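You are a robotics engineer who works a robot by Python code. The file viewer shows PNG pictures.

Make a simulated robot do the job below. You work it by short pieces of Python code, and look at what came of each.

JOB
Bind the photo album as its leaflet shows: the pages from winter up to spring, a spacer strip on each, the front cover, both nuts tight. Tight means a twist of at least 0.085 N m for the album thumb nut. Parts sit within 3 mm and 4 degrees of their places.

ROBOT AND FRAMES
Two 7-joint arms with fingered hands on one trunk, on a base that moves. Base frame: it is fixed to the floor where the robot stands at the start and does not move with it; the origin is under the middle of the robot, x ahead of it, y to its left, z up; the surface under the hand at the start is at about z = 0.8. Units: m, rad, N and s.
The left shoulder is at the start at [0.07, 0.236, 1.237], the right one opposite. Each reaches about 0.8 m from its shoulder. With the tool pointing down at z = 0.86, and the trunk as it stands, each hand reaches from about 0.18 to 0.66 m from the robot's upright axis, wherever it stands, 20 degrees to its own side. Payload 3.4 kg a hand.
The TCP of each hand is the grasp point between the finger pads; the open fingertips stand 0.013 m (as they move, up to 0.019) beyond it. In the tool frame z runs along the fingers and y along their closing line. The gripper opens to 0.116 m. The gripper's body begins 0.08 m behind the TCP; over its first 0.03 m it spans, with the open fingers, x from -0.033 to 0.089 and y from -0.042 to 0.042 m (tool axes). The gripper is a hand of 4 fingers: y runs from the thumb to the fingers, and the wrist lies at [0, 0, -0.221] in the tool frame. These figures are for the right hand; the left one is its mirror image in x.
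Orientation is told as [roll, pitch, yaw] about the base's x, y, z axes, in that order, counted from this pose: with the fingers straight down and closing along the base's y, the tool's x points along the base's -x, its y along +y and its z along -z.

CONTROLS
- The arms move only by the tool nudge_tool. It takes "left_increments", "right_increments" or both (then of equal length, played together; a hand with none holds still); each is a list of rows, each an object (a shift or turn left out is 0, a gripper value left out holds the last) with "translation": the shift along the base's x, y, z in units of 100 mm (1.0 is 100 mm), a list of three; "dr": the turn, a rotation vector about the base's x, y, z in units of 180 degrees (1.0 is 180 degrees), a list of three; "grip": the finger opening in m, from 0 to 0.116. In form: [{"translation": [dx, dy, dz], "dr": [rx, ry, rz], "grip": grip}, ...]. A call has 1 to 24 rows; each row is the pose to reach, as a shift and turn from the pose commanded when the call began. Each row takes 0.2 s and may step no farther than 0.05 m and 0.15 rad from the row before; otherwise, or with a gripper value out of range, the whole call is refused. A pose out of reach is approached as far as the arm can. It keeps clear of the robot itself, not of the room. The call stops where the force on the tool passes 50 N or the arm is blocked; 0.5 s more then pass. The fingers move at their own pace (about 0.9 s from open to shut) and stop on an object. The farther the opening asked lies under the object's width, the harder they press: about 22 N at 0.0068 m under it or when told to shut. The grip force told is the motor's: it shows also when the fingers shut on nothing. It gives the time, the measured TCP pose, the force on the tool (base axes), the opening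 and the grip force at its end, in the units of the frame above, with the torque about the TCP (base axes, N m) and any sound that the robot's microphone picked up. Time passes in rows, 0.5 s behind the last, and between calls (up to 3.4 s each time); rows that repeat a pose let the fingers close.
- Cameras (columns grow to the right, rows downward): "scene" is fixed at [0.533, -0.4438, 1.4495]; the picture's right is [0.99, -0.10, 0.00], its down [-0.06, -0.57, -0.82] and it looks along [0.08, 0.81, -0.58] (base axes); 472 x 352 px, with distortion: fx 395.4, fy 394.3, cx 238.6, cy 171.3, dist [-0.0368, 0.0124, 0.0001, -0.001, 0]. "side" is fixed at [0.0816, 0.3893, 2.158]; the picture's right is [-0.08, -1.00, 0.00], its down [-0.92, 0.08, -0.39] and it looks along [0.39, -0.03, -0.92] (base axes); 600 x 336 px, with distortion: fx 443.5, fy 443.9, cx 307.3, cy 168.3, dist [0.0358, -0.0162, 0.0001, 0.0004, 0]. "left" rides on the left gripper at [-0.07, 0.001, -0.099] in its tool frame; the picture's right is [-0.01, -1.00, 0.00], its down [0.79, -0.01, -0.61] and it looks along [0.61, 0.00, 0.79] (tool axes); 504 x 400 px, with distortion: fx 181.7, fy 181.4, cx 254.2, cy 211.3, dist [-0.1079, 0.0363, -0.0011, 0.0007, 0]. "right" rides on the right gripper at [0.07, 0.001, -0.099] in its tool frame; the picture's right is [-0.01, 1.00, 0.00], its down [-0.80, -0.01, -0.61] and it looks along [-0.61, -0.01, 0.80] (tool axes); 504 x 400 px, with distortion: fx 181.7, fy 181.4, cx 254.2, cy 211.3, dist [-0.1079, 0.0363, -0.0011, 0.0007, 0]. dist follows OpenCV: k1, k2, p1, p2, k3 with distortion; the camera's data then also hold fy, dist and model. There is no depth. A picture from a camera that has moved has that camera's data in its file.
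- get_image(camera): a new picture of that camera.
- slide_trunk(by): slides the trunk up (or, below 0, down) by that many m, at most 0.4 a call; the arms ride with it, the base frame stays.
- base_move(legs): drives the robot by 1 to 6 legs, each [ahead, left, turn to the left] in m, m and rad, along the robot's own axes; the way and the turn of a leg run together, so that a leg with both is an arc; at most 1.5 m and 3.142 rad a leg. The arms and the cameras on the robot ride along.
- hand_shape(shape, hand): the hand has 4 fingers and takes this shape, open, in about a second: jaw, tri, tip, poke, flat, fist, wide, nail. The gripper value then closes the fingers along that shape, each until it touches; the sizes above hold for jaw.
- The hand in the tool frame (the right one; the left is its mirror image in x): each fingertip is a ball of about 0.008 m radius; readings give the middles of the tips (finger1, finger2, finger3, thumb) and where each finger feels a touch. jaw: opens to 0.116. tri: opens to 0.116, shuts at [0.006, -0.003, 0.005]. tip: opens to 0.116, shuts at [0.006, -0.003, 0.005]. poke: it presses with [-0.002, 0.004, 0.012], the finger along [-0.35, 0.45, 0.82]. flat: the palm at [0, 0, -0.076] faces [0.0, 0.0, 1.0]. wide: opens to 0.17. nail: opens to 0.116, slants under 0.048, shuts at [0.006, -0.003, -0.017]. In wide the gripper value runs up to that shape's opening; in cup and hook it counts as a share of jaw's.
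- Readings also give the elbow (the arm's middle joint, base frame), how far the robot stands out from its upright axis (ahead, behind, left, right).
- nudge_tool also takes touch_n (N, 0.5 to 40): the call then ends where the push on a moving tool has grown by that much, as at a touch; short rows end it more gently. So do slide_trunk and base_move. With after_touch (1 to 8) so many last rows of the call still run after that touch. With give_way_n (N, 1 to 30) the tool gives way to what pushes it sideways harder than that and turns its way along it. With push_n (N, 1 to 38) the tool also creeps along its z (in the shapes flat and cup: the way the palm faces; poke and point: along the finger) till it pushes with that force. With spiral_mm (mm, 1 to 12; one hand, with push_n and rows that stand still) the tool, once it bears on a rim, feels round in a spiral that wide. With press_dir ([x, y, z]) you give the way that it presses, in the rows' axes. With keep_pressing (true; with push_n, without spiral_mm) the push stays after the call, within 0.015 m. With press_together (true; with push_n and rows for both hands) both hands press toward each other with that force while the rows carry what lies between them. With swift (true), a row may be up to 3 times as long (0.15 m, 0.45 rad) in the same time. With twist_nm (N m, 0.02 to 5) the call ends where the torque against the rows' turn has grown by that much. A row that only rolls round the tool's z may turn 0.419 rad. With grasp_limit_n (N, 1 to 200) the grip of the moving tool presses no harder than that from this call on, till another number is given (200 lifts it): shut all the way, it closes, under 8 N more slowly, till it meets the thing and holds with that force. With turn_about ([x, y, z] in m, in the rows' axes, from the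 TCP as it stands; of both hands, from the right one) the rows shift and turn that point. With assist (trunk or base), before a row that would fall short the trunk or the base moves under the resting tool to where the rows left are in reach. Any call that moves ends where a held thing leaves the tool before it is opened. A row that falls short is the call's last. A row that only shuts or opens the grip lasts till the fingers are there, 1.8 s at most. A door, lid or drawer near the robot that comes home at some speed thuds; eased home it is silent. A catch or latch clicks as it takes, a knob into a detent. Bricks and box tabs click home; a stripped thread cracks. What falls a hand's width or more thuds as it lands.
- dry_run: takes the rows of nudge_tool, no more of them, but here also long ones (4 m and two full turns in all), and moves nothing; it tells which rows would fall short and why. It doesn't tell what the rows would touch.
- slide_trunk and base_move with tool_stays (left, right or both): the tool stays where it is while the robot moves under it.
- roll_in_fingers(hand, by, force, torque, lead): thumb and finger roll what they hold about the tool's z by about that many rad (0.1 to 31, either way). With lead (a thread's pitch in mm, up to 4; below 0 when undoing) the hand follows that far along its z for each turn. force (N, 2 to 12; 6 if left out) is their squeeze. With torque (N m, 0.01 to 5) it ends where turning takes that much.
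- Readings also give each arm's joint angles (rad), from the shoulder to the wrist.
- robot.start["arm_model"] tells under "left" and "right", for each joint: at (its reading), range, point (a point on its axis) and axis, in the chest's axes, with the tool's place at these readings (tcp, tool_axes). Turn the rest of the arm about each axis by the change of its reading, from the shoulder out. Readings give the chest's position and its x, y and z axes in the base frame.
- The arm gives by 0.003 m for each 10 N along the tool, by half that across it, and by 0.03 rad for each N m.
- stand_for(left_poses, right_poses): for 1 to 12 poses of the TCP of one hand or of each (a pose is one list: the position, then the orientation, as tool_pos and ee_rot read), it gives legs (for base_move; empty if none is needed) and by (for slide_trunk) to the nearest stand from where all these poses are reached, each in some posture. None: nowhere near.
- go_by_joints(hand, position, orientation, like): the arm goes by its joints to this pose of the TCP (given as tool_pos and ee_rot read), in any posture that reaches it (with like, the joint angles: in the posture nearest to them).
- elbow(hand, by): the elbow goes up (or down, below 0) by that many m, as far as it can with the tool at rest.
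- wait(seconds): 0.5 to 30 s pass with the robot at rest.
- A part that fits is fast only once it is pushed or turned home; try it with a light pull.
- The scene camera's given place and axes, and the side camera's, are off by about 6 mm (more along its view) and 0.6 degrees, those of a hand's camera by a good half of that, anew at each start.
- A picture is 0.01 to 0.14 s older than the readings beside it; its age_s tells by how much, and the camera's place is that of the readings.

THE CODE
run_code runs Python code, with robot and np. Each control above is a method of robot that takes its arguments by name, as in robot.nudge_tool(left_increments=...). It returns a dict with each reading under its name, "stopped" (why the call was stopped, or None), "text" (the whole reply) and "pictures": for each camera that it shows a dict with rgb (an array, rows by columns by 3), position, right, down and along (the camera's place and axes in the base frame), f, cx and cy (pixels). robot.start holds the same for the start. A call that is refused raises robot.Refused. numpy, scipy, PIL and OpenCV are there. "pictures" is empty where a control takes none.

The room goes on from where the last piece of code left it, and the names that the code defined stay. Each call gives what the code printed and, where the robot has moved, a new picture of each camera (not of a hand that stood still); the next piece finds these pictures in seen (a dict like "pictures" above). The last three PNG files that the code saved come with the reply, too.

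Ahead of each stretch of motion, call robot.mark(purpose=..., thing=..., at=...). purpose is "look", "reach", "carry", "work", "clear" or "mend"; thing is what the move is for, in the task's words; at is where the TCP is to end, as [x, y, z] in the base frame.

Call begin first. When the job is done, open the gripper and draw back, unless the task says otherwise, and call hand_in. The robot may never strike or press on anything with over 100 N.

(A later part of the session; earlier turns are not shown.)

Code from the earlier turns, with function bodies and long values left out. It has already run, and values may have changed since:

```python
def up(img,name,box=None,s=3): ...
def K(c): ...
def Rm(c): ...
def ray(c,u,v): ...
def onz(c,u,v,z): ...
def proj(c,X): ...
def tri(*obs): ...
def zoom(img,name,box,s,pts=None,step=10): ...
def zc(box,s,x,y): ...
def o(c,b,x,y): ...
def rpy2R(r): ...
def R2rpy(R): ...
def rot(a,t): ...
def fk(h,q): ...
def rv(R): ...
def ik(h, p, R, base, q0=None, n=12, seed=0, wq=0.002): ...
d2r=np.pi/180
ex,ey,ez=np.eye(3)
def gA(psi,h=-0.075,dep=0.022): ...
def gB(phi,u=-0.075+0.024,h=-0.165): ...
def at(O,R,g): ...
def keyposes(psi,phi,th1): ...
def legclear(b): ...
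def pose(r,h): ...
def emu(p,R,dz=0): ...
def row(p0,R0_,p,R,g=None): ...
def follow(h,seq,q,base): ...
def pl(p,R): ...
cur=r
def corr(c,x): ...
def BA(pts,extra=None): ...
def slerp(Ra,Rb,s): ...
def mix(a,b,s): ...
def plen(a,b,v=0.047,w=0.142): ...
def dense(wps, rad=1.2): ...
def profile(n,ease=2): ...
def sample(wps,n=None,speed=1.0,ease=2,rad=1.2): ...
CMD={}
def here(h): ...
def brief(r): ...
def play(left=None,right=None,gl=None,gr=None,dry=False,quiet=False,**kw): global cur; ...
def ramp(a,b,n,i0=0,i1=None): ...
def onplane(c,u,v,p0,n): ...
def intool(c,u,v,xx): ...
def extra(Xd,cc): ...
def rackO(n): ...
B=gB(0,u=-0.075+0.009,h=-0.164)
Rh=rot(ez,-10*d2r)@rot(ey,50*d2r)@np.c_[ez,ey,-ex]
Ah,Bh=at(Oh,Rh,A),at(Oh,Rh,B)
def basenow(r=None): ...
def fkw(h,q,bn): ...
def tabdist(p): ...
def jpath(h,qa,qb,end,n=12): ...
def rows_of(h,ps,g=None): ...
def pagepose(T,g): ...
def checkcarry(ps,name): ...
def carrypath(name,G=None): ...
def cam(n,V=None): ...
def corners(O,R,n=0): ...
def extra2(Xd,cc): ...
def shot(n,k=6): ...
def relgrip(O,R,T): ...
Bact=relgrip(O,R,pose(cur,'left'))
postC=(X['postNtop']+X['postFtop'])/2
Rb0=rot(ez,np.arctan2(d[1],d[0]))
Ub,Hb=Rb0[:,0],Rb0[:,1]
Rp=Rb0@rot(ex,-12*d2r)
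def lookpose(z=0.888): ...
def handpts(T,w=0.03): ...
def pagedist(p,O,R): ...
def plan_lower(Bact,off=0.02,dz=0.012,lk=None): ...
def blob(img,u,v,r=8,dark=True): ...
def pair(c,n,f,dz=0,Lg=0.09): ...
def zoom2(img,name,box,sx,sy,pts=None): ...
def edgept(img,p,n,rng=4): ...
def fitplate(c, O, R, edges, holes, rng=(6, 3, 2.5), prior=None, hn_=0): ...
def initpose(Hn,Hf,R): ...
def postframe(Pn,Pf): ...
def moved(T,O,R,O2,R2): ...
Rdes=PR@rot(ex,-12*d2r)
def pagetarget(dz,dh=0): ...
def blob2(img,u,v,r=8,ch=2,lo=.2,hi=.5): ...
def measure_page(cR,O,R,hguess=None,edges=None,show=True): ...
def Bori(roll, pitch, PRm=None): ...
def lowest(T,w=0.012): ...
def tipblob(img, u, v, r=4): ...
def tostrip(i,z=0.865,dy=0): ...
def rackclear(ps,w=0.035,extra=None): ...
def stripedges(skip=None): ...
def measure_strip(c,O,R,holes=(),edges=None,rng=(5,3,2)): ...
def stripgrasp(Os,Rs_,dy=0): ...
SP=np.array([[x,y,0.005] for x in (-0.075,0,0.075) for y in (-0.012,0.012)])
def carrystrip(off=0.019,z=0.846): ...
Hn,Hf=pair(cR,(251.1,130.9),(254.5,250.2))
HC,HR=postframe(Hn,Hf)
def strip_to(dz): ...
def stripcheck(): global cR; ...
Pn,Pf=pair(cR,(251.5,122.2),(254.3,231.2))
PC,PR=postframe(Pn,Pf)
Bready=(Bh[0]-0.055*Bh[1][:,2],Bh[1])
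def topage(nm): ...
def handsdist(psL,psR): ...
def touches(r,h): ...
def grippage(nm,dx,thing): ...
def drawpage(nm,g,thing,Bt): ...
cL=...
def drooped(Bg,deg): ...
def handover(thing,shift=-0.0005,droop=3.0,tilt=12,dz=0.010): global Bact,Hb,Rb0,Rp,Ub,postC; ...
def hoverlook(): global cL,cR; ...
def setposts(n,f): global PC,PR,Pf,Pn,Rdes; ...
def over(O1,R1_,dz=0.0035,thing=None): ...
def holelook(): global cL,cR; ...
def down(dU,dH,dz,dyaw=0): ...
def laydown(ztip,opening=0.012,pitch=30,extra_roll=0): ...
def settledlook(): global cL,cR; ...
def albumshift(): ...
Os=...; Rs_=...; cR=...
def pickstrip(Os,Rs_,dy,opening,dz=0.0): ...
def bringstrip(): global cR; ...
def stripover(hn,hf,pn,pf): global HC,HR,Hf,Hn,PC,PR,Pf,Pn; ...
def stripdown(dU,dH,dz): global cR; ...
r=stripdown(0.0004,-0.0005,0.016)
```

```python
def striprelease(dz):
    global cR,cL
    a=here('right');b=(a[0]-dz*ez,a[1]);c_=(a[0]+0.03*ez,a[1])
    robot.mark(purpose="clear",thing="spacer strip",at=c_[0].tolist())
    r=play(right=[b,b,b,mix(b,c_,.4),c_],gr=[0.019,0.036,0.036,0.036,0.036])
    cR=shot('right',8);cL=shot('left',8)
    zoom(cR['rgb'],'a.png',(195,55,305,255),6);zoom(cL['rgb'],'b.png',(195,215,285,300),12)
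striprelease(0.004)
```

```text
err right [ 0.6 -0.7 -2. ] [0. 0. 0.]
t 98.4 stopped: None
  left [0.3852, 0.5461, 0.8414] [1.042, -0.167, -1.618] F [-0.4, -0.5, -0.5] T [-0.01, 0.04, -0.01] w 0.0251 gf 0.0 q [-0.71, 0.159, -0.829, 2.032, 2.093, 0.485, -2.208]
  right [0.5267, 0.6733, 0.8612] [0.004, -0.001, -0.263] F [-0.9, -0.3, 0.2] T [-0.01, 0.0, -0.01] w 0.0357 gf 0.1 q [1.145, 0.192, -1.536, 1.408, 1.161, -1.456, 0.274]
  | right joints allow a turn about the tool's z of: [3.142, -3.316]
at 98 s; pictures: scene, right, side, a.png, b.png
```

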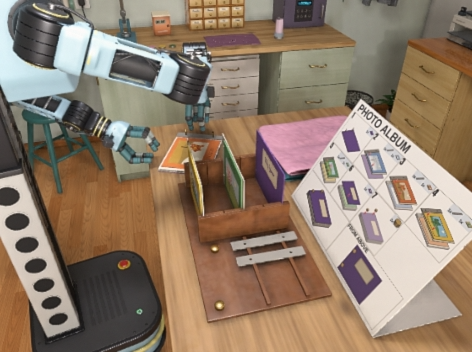

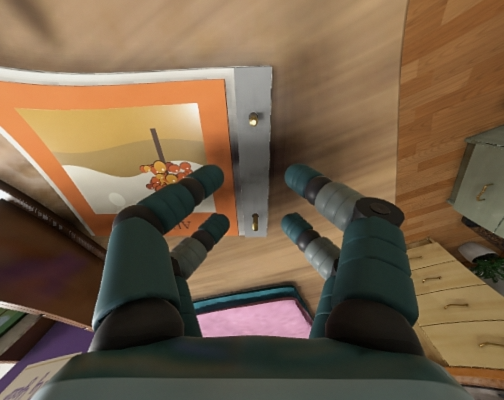

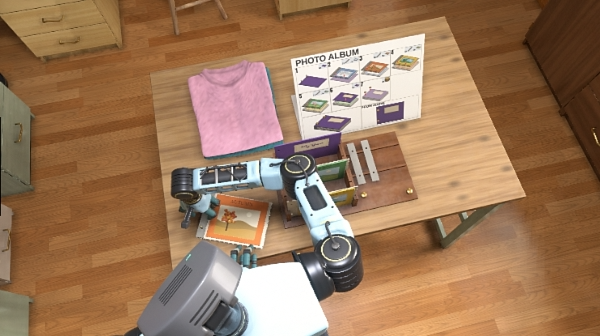

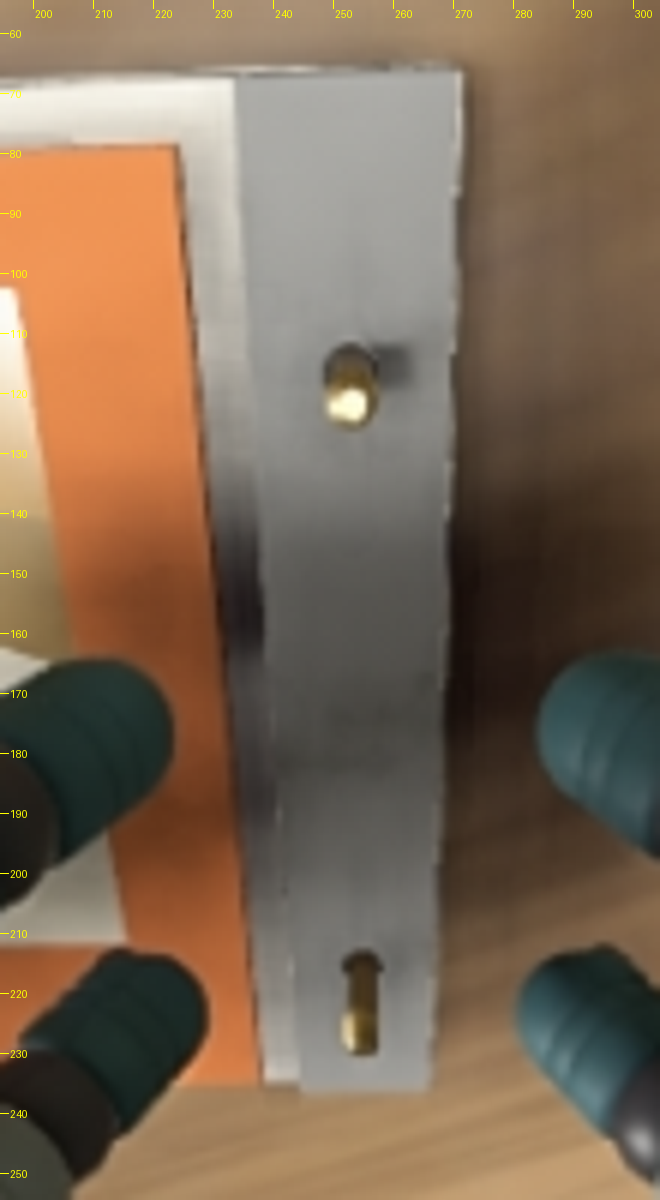

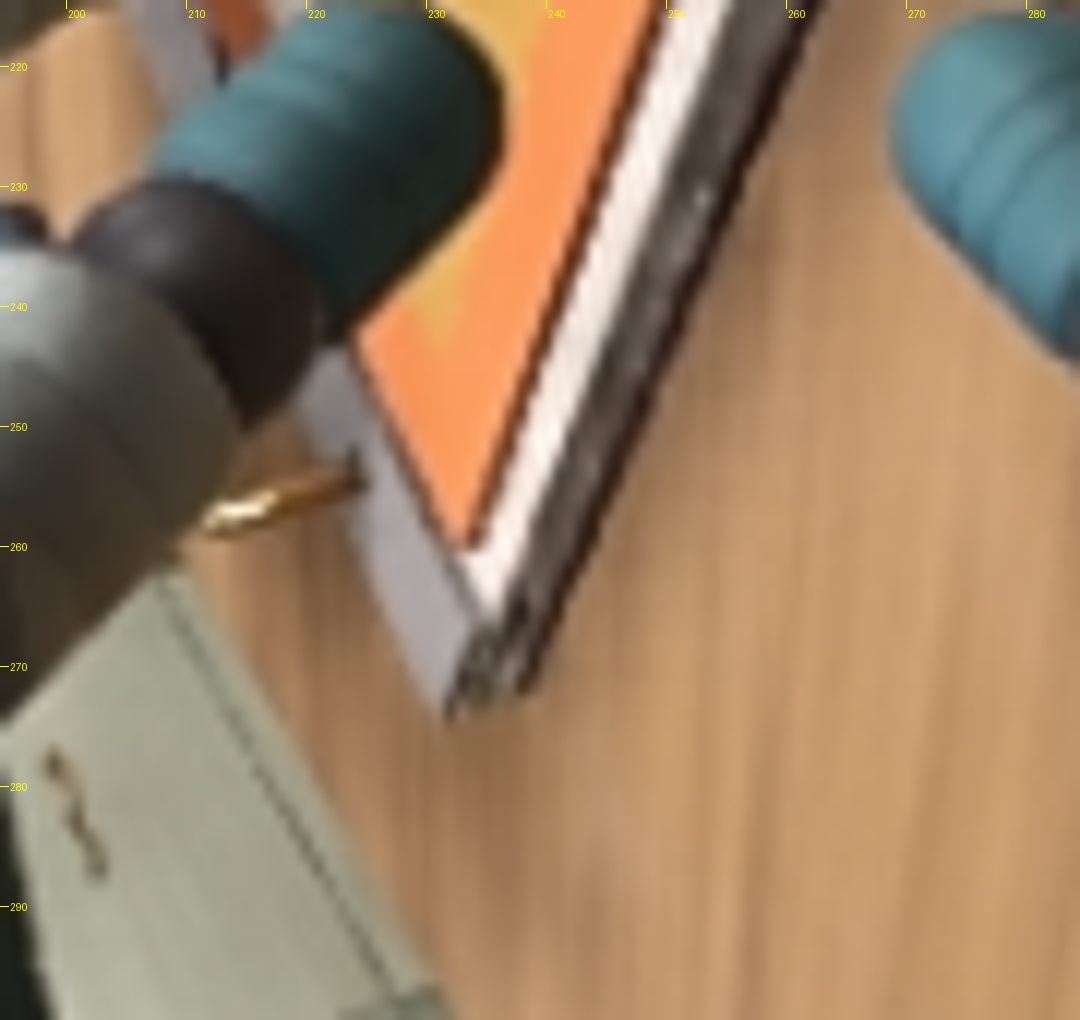

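```python
def exposed(pn,pf,hn,hf):
    global Pn,Pf,PC,PR
    Pn,Pf=pair(cR,pn,pf);PC,PR=postframe(Pn,Pf);a,b=pair(cR,hn,hf);print(Pn.round(4),Pf.round(4),'post free length',round(Pn[2]-a[2],4));albumshift()
def blend(h):
    m=pose(cur,h);c=here(h);CMD[h]=((m[0]+c[0])/2,c[1])
exposed((252.8,121.8),(254.5,229.1),(253,116),(254.7,215.3));blend('right')
Pn[2]=Pf[2]=PC[2]=0.833
def gopage(nm,thing):
    global cR
    psR,G=topage(nm)
    a=here('left');psL=sample([a,(a[0]+np.array([-0.012,0,0.05]),slerp(a[1],Bready[1],0.2)),Bready],speed=0.8)
    print(len(psR),len(psL),rackclear(psR),handsdist(psL,psR),min(lowest(p,0.02) for p in psL))
    if play(left=psL,right=psR,dry=True) and rackclear(psR)>0.012 and handsdist(psL,psR)>0.06:
        robot.mark(purpose="reach",thing=thing,at=G[0].tolist())
        r=play(left=psL,right=psR,gl=0.021,gr=ramp(0.034,0.015,len(psR),2,9))
        cR=shot('right',6);zoom(cR['rgb'],'a.png',(200,0,310,300),4)
gopage('yellow','summer page')
```

```text
[0.4827 0.6842 0.8332] [0.5696 0.6609 0.8332] post free length 0.0198
album centre shift mm [-22.6  -6.7] turn -6.9
12 13 0.016158190964242543 0.11416111309886347 0.8143794725310438
13 rows: every row is in reach
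  err left [1.3 0.4 2. ] [-0.     -0.0001  0.0003]
  err right [-0.2  0.   2.1] [0.003  0.0014 0.0016]
t 101.4 stopped: None
  left [0.3815, 0.555, 0.9642] [2.269, 0.0, -1.745] F [0.2, -0.6, -1.0] T [-0.02, 0.01, -0.02] w 0.0197 gf 0.0 q [-0.145, 0.297, -1.218, 1.471, 0.513, 1.312, -0.677]
  right [0.5117, 0.3003, 0.9931] [-0.001, 0.265, -1.422] F [0.4, -0.9, -0.4] T [0.01, 0.02, 0.03] w 0.0145 gf 0.0 q [0.995, 1.901, -1.206, 2.375, 1.78, -1.15, 0.637]
  | left joints allow a turn about the tool's z of: [2.793, -4.014]
  | right joints allow a turn about the tool's z of: [2.269, -3.665]
at 101 s; pictures: scene, right, left, side, a.png
```

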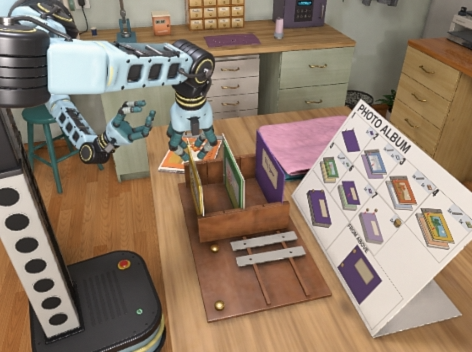

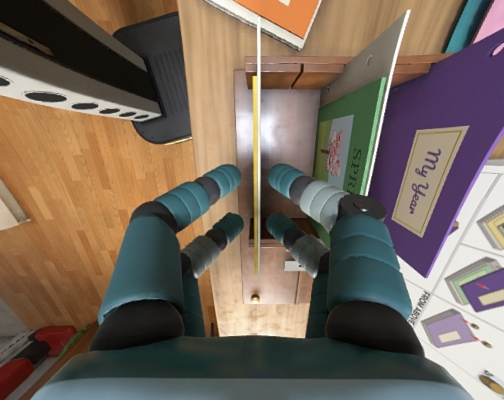

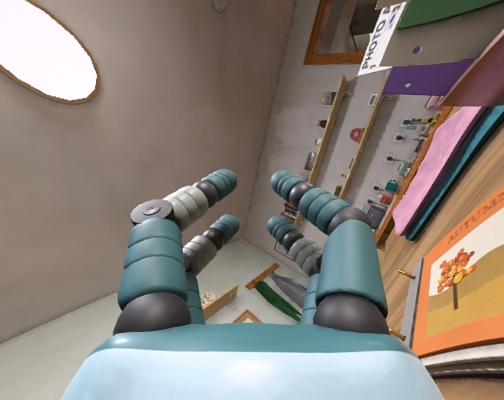

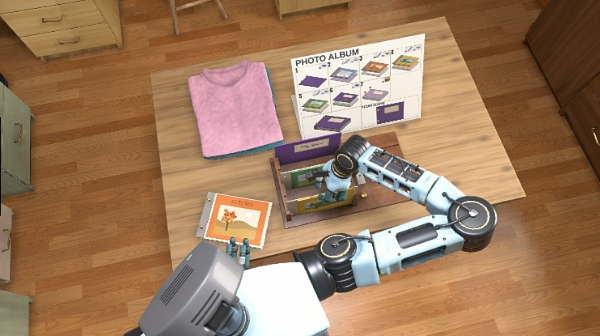

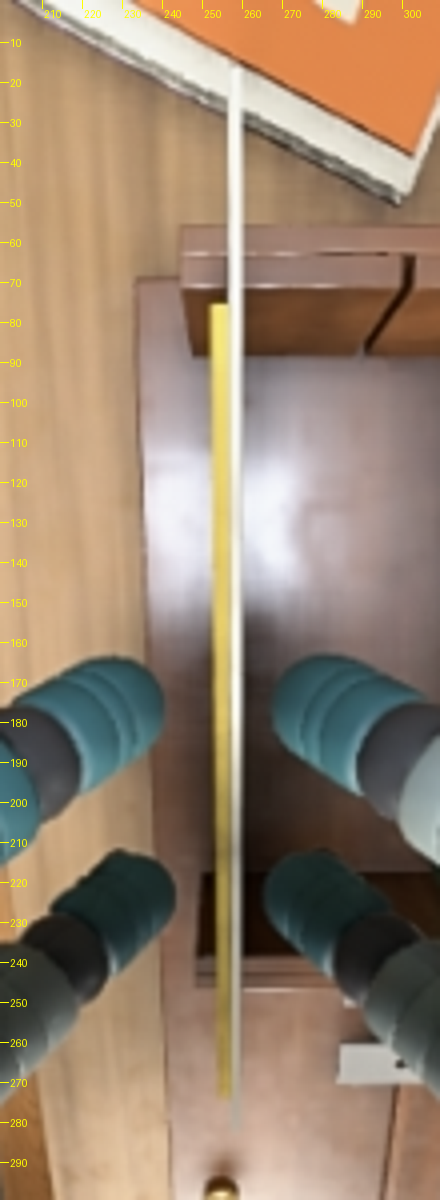

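```python
CMD['left']=(CMD['left'][0]+np.array([0.0005,0.0003,0.001]),CMD['left'][1])
CMD['right']=(CMD['right'][0]+np.array([0,0,0.0015]),CMD['right'][1])
g,r=grippage('yellow',0.0016,'summer page')
if r['right_gripper_force']>18 and touches(r,'right')==4:
    r=drawpage('yellow',g,'summer page',(Bh[0]+0.0005*Rh[:,2],Bh[1]))
    cL=shot('left',6);zoom2(cL['rgb'],'a.png',(225,100,280,330),16,4)
```

```text
grasp shift [1.6 0.2 0. ]
  err right [-1.1 -0.8 -0.9] [0.003  0.0014 0.0036]
t 104.0 stopped: None
  left [0.3816, 0.555, 0.9642] [2.269, 0.0, -1.743] F [-0.7, 0.1, 0.8] T [0.01, 0.0, -0.04] w 0.0197 gf 0.0 q [-0.147, 0.297, -1.218, 1.471, 0.515, 1.312, -0.677]
  right [0.5124, 0.2997, 0.9481] [-0.001, 0.265, -1.42] F [-0.7, -0.1, 0.1] T [-0.01, -0.04, 0.04] w 0.0 gf 21.8 q [0.915, 1.84, -1.285, 2.334, 1.669, -1.037, 0.642]
  | left_mean force: [-0.2, 0.22, -0.28]
  | right_mean force: [0.19, 0.07, 0.18]
  | right_touch: [[0.0193, 0.0042, 0.0039], [-0.0194, 0.0042, 0.0037], [-0.0194, -0.0006, 0.004], [0.0173, -0.0016, 0.0039]]
  | right joints allow a turn about the tool's z of: [2.269, -3.665]
[[0.0193, 0.0042, 0.0039], [-0.0194, 0.0042, 0.0037], [-0.0194, -0.0006, 0.004], [0.0173, -0.0016, 0.0039]]
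21 rows: every row is in reach
  err left [ 1.2 -1.2 -0.1] [-0.     -0.0001  0.0023]
  err right [-0.6 -0.6 -2.5] [-0.003  -0.0017  0.0003]
t 108.8 stopped: None
  left [0.4226, 0.5461, 0.9979] [2.269, 0.0, -1.743] F [1.0, 0.7, 0.4] T [-0.03, 0.01, -0.02] w 0.0197 gf 0.1 q [-0.101, 0.255, -1.18, 1.552, 0.543, 1.173, -0.702]
  right [0.5301, 0.5914, 1.0786] [-0.887, 0.165, -1.947] F [-0.1, 1.1, -1.0] T [0.0, 0.0, 0.0] w 0.0 gf 21.6 q [1.152, 0.609, -1.037, 1.473, 2.101, -1.702, 1.552]
  | right_touch: [[0.0199, 0.0049, 0.0034], [-0.0183, 0.0039, 0.0037], [-0.0189, -0.0007, 0.004], [0.0177, -0.001, 0.0043]]
  | left joints allow a turn about the tool's z of: [2.793, -4.014]
  | right joints allow a turn about the tool's z of: [1.571, -4.538]
at 109 s; pictures: scene, right, left, side, a.png
```

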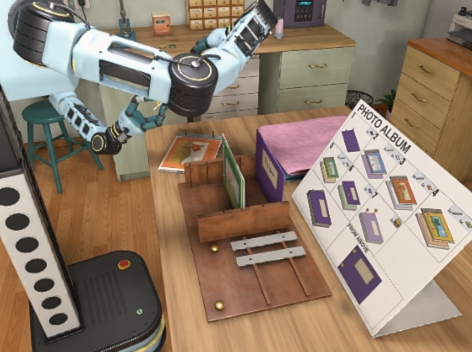

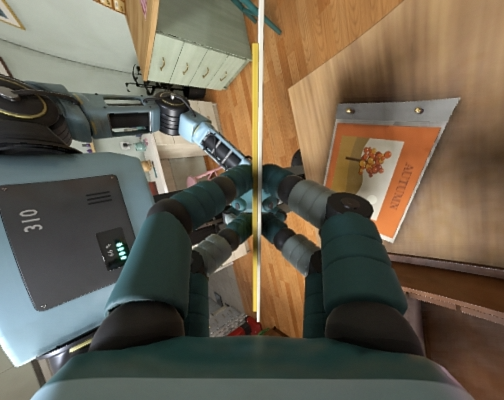

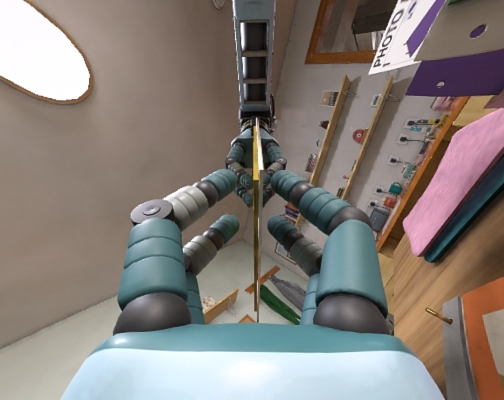

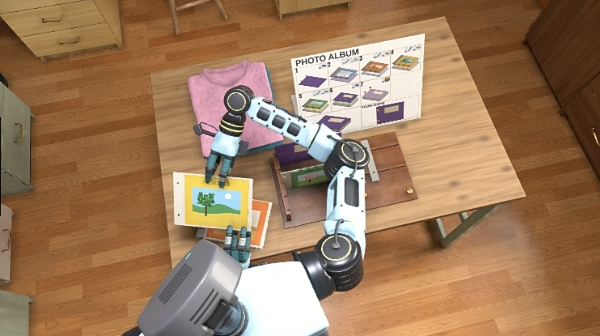

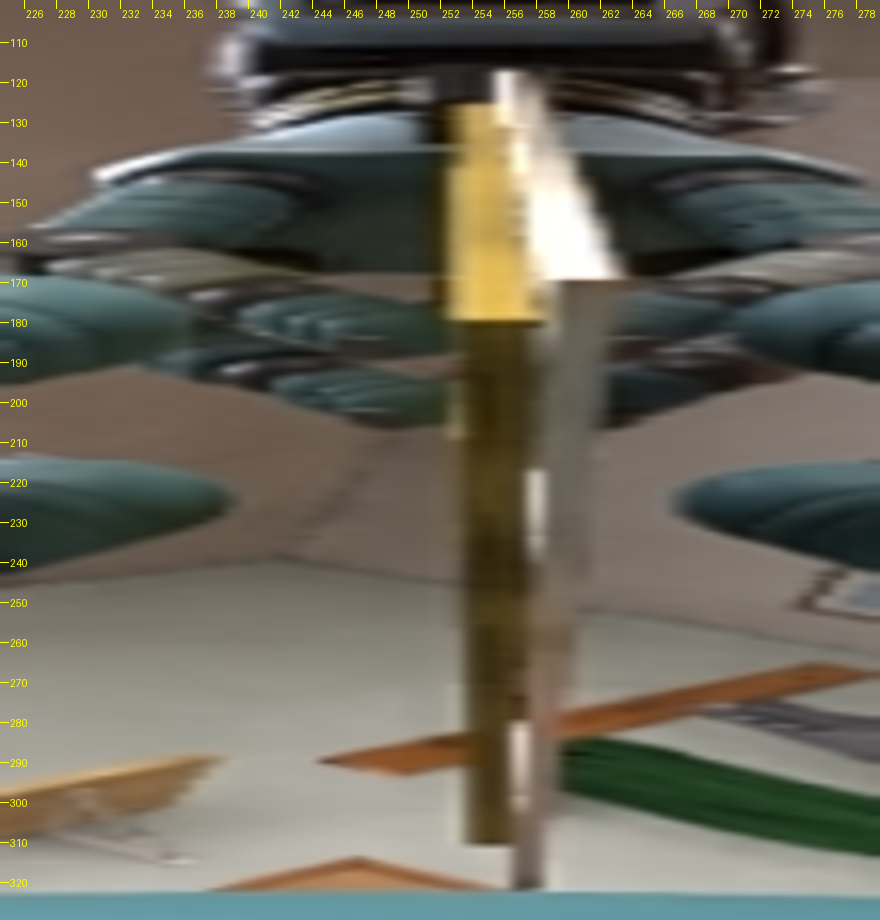

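```python
def handover(thing,shift=-0.0005,droop=3.0,tilt=12,dz=0.011,Bg=None):
    global postC,Rb0,Ub,Hb,Rp,Bact,W0
    a=here('left');b=(a[0]+shift*Rh[:,2],a[1])
    robot.mark(purpose="reach",thing=thing,at=b[0].tolist())
    r=play(left=[b]*4,gl=[None,None,0.0,0.0]);W0=r['left_width'];print(r['left_fingertips'])
    if not (r['left_gripper_force']>18 and touches(r,'left')==4): print('grip doubtful');return False
    postC=PC.copy();Rb0=PR.copy();Ub,Hb=Rb0[:,0],Rb0[:,1];Rp=Rb0@rot(ex,-tilt*d2r)
    Bact=drooped(Bg or B,droop)
    psL,psR,ds=plan_lower(Bact,dz=dz);print(len(psL),round(min(ds[6:]),3))
    if play(left=psL,right=psR,dry=True) and min(ds[6:])>0.018:
        robot.mark(purpose="carry",thing=thing,at=psL[-1][0].tolist())
        play(left=psL,right=psR,gr=0.03);return True
    return False
if handover('summer page',shift=-0.0026): hoverlook()
```

```text
err left [-0.2 -0.5  0.2] [ 0.0008 -0.0012  0.0053]
t 111.0 stopped: None
  left [0.4229, 0.5465, 0.9962] [2.27, 0.001, -1.74] F [0.7, 0.6, 0.6] T [0.0, -0.03, 0.03] w 0.0004 gf 22.4 q [-0.096, 0.248, -1.18, 1.538, 0.543, 1.176, -0.698]
  right [0.53, 0.5913, 1.0783] [-0.888, 0.165, -1.949] F [-0.7, 0.2, -1.5] T [0.01, -0.04, -0.04] w 0.0 gf 21.7 q [1.152, 0.611, -1.037, 1.475, 2.101, -1.7, 1.552]
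  | left_mean force: [0.06, 0.19, 0.17]
  | left_touch: [[-0.0194, 0.004, 0.0043], [0.0176, 0.0038, 0.0042], [0.0183, -0.002, 0.004], [-0.0181, -0.0025, 0.0048]]
  | right_mean force: [-0.31, -0.13, -0.95]
  | right_touch: [[0.0192, 0.0041, 0.0047], [-0.0185, 0.0039, 0.0045], [-0.0189, -0.0006, 0.0039], [0.018, -0.0003, 0.0039]]
  | left joints allow a turn about the tool's z of: [2.793, -4.014]
[[-0.0195, 0.008, 0.0044], [0.0188, 0.0086, 0.0057], [0.0192, -0.0073, 0.0036], [-0.018, -0.0057, 0.0039]]
15 0.023
15 rows: every row is in reach
  err left [-0.3 -0.7 -1.7] [ 0.0026 -0.0036 -0.0022]
  err right [-0.8  0.3 -1.4] [-0.0036  0.002  -0.0018]
t 115.5 stopped: None
  left [0.4155, 0.5146, 0.8761] [1.626, -0.206, -1.835] F [-0.3, 0.1, -0.3] T [-0.05, 0.06, -0.06] w 0.0007 gf 22.1 q [-0.309, 0.293, -1.112, 1.674, 0.913, 0.661, -0.794]
  right [0.5073, 0.6052, 0.8886] [-0.001, -0.004, -1.834] F [0.1, 1.3, 0.3] T [0.0, 0.02, 0.02] w 0.0317 gf 0.0 q [1.194, 0.452, -1.564, 1.78, 1.206, -1.492, 1.955]
  | left_touch: [[-0.0188, 0.004, 0.0035], [0.018, 0.0028, 0.0035], [0.0188, -0.0021, 0.004], [-0.018, -0.0009, 0.0042]]
  | left joints allow a turn about the tool's z of: [3.142, -4.014]
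  | right joints allow a turn about the tool's z of: [1.396, -4.887]
at 116 s; pictures: scene, right, left, side, a.png, b.png, c.png
```

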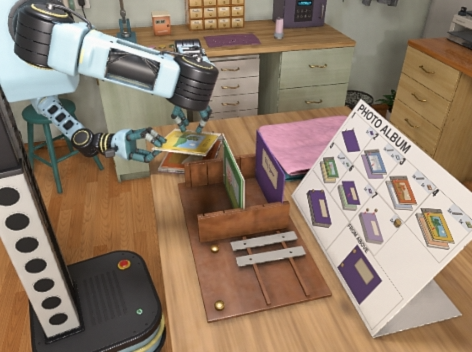

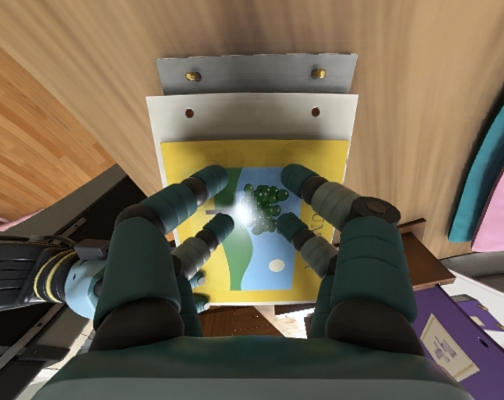

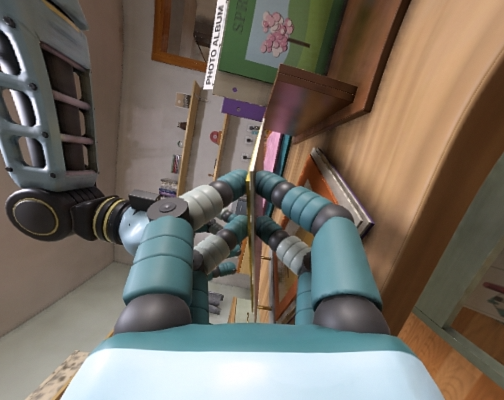

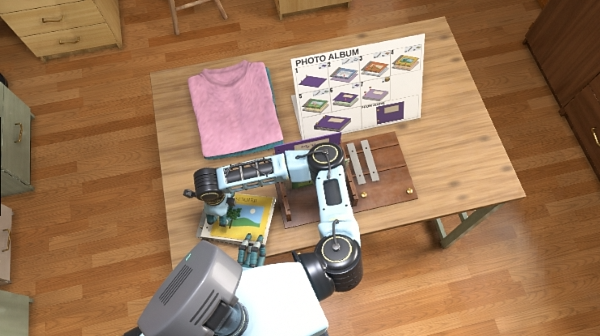

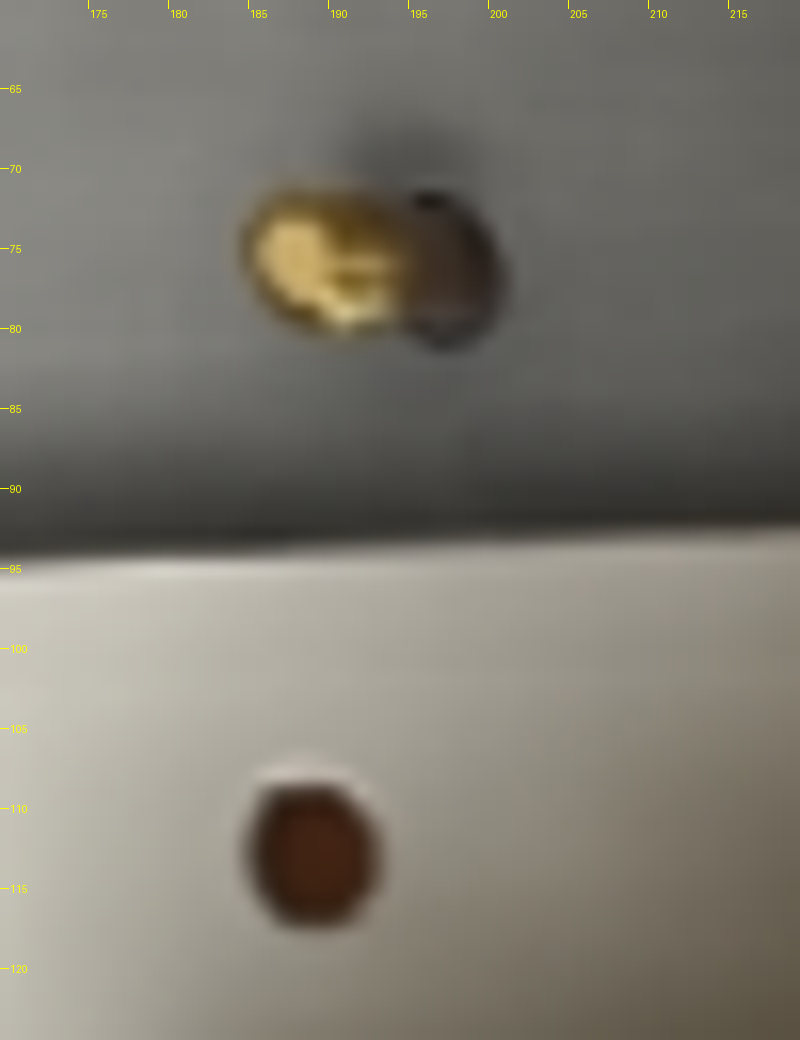

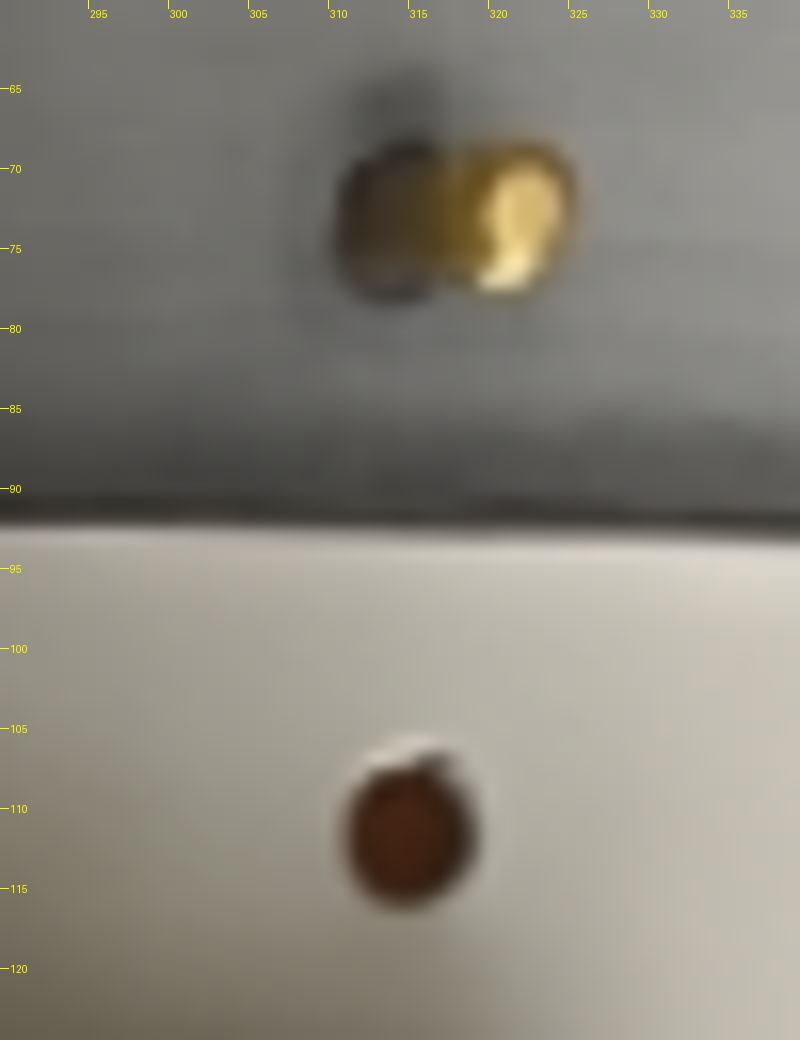

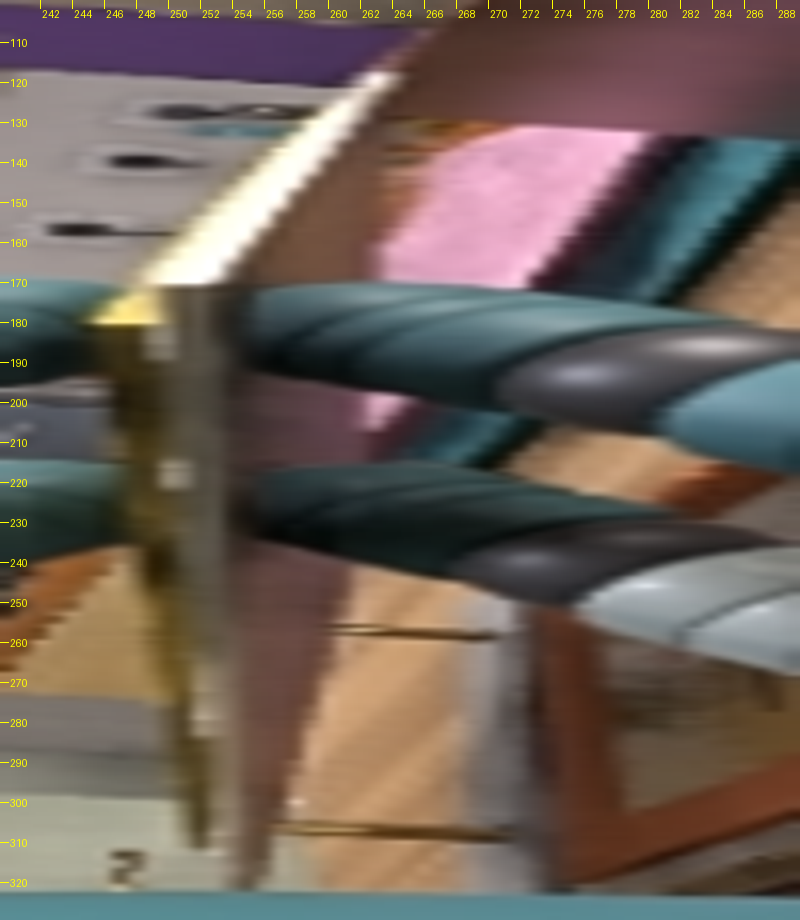

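```python
setposts((187.8,75.4),(322.5,72.5))
O1,R1_,E=measure_page(cR,PC,Rdes,hguess=[(189.1,112.9),(315.1,111.7)])
def over(O1,R1_,dz=0.004):
    a=here('left');off=(O1-PC)@PR[:,1]
    w1=moved(a,O1,R1_,*pagetarget(0.008,off+0.003));w2=moved(a,O1,R1_,*pagetarget(0.007));w3=moved(a,O1,R1_,*pagetarget(dz))
    print('TCP z at the end',w3[0][2].round(4))
    return play(left=[w1,mix(w1,w2,.5),w2,w3,w3])
r=over(O1,R1_);holelook()
```

```text
posts [0.4816 0.6853 0.8336] [0.5686 0.6624 0.8336] -14.72
holes px (189.08, 113.03, 9.1) (315.13, 111.7, 9.06) euler [-13.34   1.39 -15.43] rms 0.97 38
near-post [ -2.08 -22.59   5.64] far-post [ -2.11 -23.71   3.45]
TCP z at the end 0.8721
  err left [ 1.9  0.1 -0.8] [ 0.0017  0.0017 -0.0004]
t 116.8 stopped: None
  left [0.4261, 0.5354, 0.8713] [1.646, -0.185, -1.825] F [0.5, 0.9, -0.5] T [-0.05, 0.1, 0.01] w 0.0006 gf 21.6 q [-0.272, 0.323, -1.1, 1.655, 0.899, 0.688, -0.747]
  right [0.5076, 0.6053, 0.889] [-0.001, -0.004, -1.834] F [-0.3, -0.6, -0.5] T [-0.01, 0.01, -0.02] w 0.0317 gf 0.0 q [1.194, 0.452, -1.562, 1.782, 1.206, -1.492, 1.955]
  | left_touch: [[-0.0192, 0.0047, 0.0039], [0.018, 0.002, 0.0043], [0.0198, -0.0021, 0.0039], [-0.0179, -0.0003, 0.0038]]
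  | left joints allow a turn about the tool's z of: [3.142, -3.84]
at 117 s; pictures: scene, left, side, a.png, b.png, c.png
```

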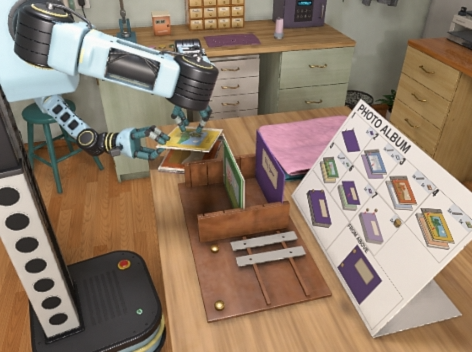

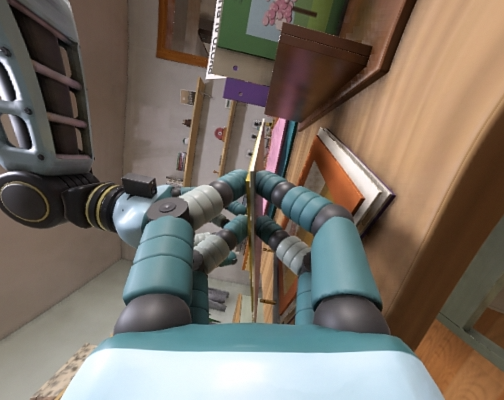

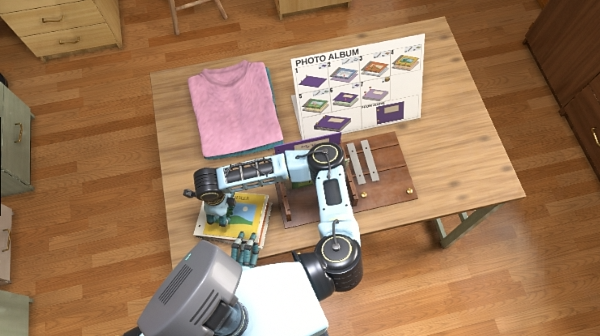

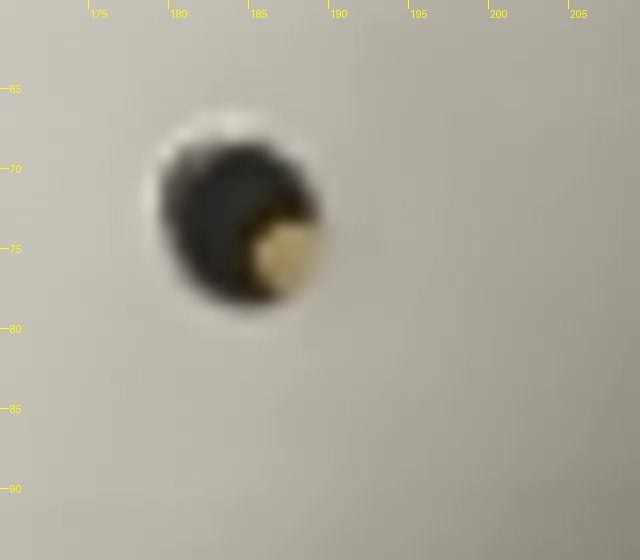

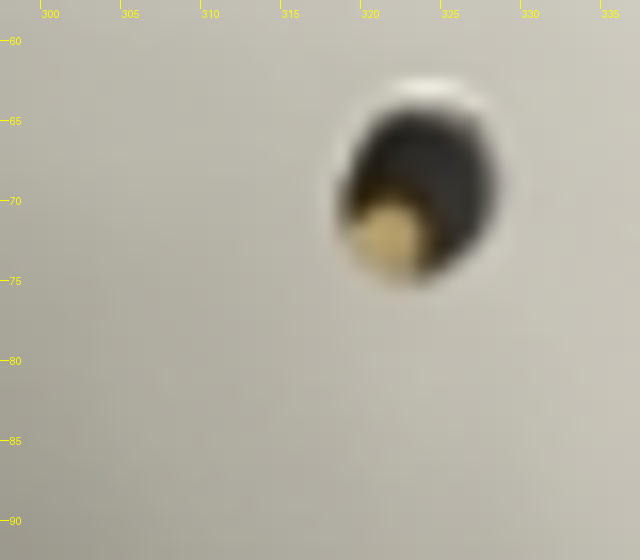

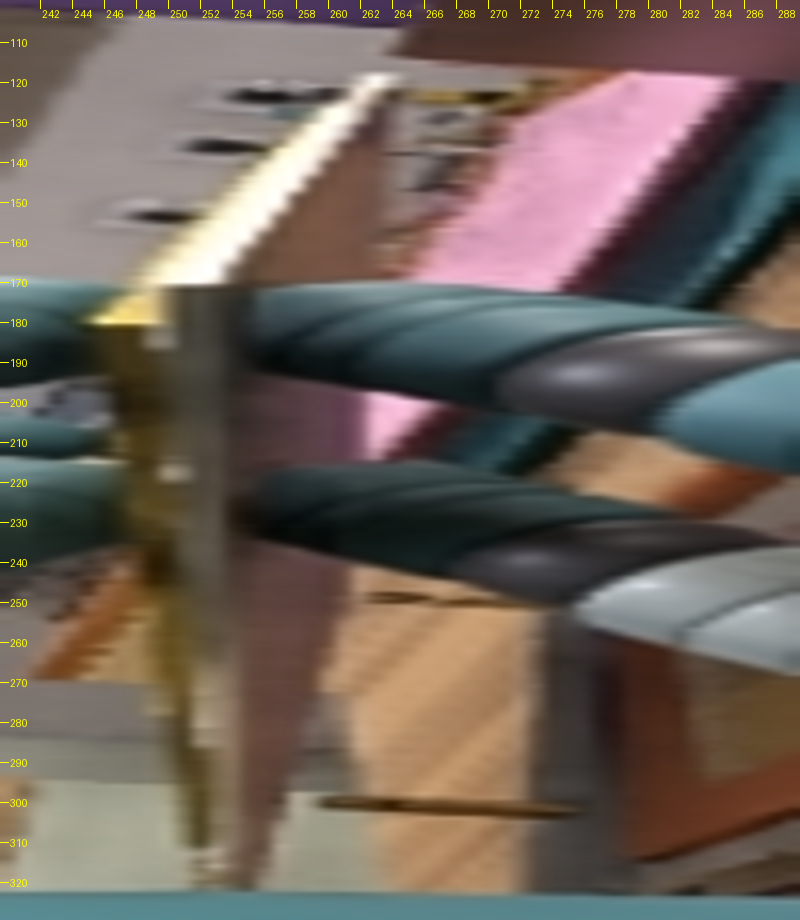

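```python
setposts((187.4,75.4),(321.9,72.3))
O2,R2_,E=measure_page(cR,*pagetarget(0.005),hguess=[(184.5,73.5),(323.7,69.6)])
r=down(0.0003,-0.0016,0.0115,dyaw=-0.003);holelook()
```

```text
posts [0.4818 0.6854 0.8349] [0.5689 0.6626 0.8349] -14.68
holes px (184.46, 73.4, 10.13) (323.7, 69.52, 10.12) euler [-12.13   0.15 -14.47] rms 0.41 38
near-post [-0.36  1.08  4.35] far-post [-0.36  1.41  4.1 ]
  err left [-0.5 -0.3 -0.2] [ 0.0032 -0.0007  0.001 ]
t 118.2 stopped: None
  left [0.4232, 0.5337, 0.8604] [1.648, -0.183, -1.827] F [-0.3, -0.5, -0.2] T [0.04, 0.08, -0.03] w 0.0006 gf 22.2 q [-0.255, 0.311, -1.114, 1.6, 0.88, 0.717, -0.714]
  right [0.5075, 0.6053, 0.8891] [-0.001, -0.004, -1.834] F [-0.4, 0.6, 0.5] T [0.02, 0.0, -0.02] w 0.0317 gf 0.0 q [1.194, 0.452, -1.562, 1.782, 1.206, -1.492, 1.955]
  | left_touch: [[-0.0199, 0.0038, 0.0043], [0.0184, 0.0033, 0.0039], [0.0179, -0.0022, 0.0042], [-0.018, -0.0025, 0.0039]]
  | left joints allow a turn about the tool's z of: [3.142, -3.84]
at 118 s; pictures: scene, left, side, a.png, b.png, c.png
```

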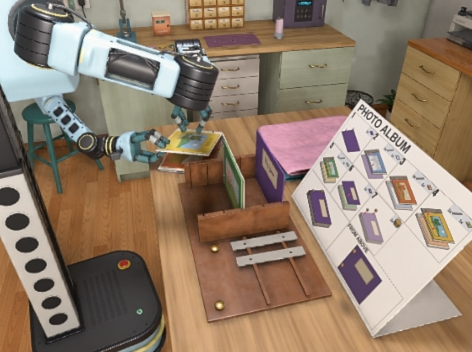

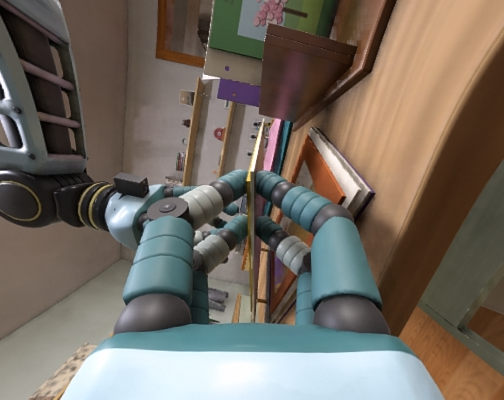

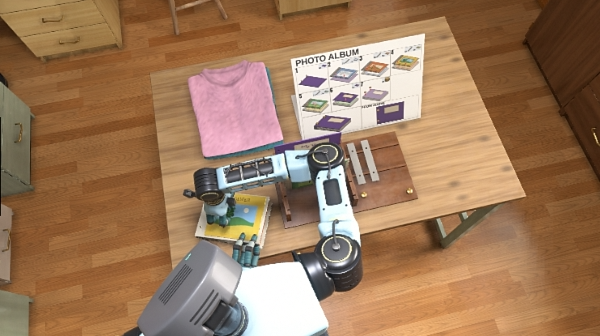

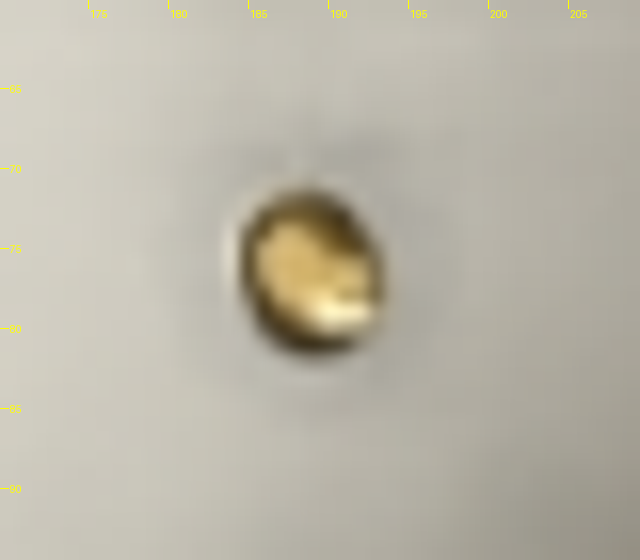

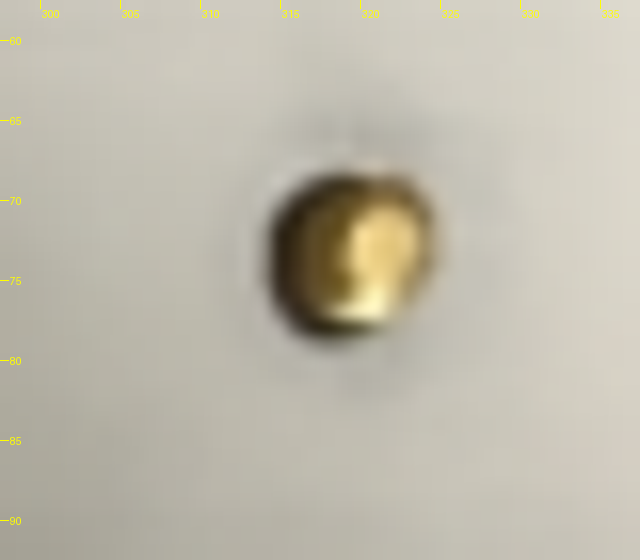

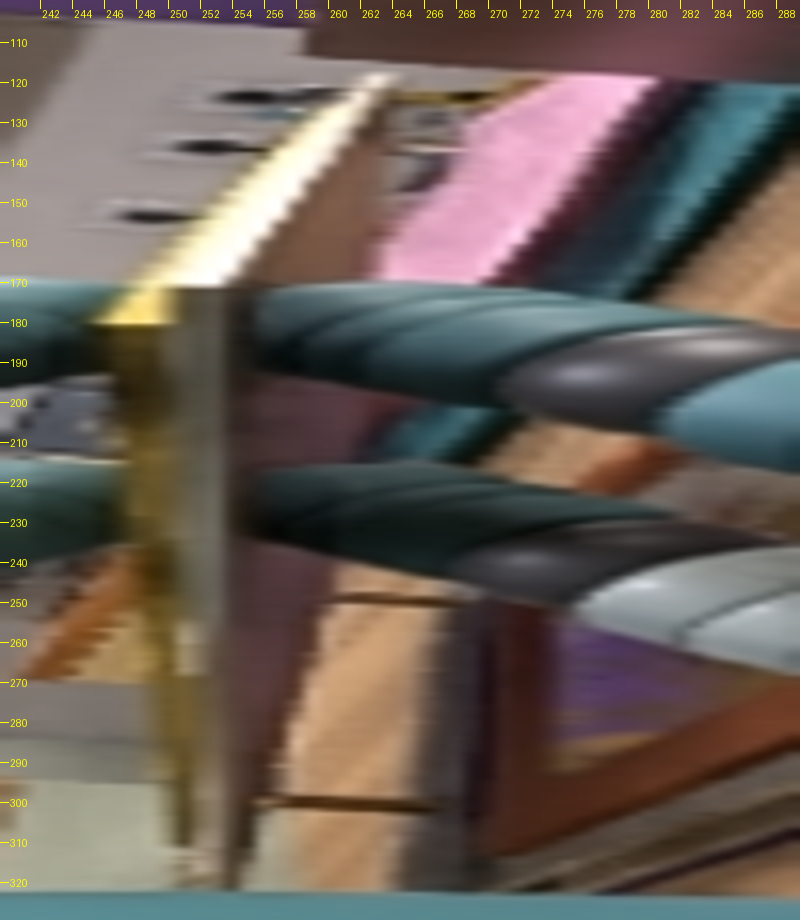

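```python
stack=0.8135
ps=laydown(0.8275,opening=0.017,extra_roll=3);print([round(float(lowest(p)),4) for p in [here('left')]+ps])
if play(left=ps,dry=True):
    robot.mark(purpose="carry",thing="summer page",at=ps[-1][0].tolist())
    r=play(left=ps+[ps[-1]],gl=[0.004]*4+[0.009]*3+[0.017]);print(r['left_fingertips'])
    settledlook()
```

```text
[0.8012, 0.8016, 0.8031, 0.8056, 0.8086, 0.812, 0.8144, 0.8154]
7 rows: every row is in reach
  err left [ 0.6 -0.6  1.3] [-0.0014 -0.0002 -0.0003]
t 121.4 stopped: None
  left [0.4333, 0.5302, 0.8453] [1.04, -0.163, -1.733] F [0.6, -0.5, 0.1] T [0.02, 0.0, 0.02] w 0.019 gf 0.1 q [-0.731, -0.106, -0.663, 1.981, -0.379, -0.38, 0.047]
  right [0.5075, 0.605, 0.8891] [-0.001, -0.004, -1.834] F [-0.1, -0.5, -0.4] T [-0.02, 0.01, 0.04] w 0.0317 gf 0.0 q [1.194, 0.452, -1.562, 1.78, 1.208, -1.492, 1.955]
  | left_touch: [-, -, -, [-0.0192, -0.0123, 0.0005]]
  | left joints allow a turn about the tool's z of: [5.585, 0.0]
[[-0.0191, 0.0157, 0.0042], [0.0186, 0.0166, 0.0047], [0.0195, -0.0165, 0.0046], [-0.0189, -0.0198, 0.005]]
at 121 s; pictures: scene, left, side, a.png, b.png
```

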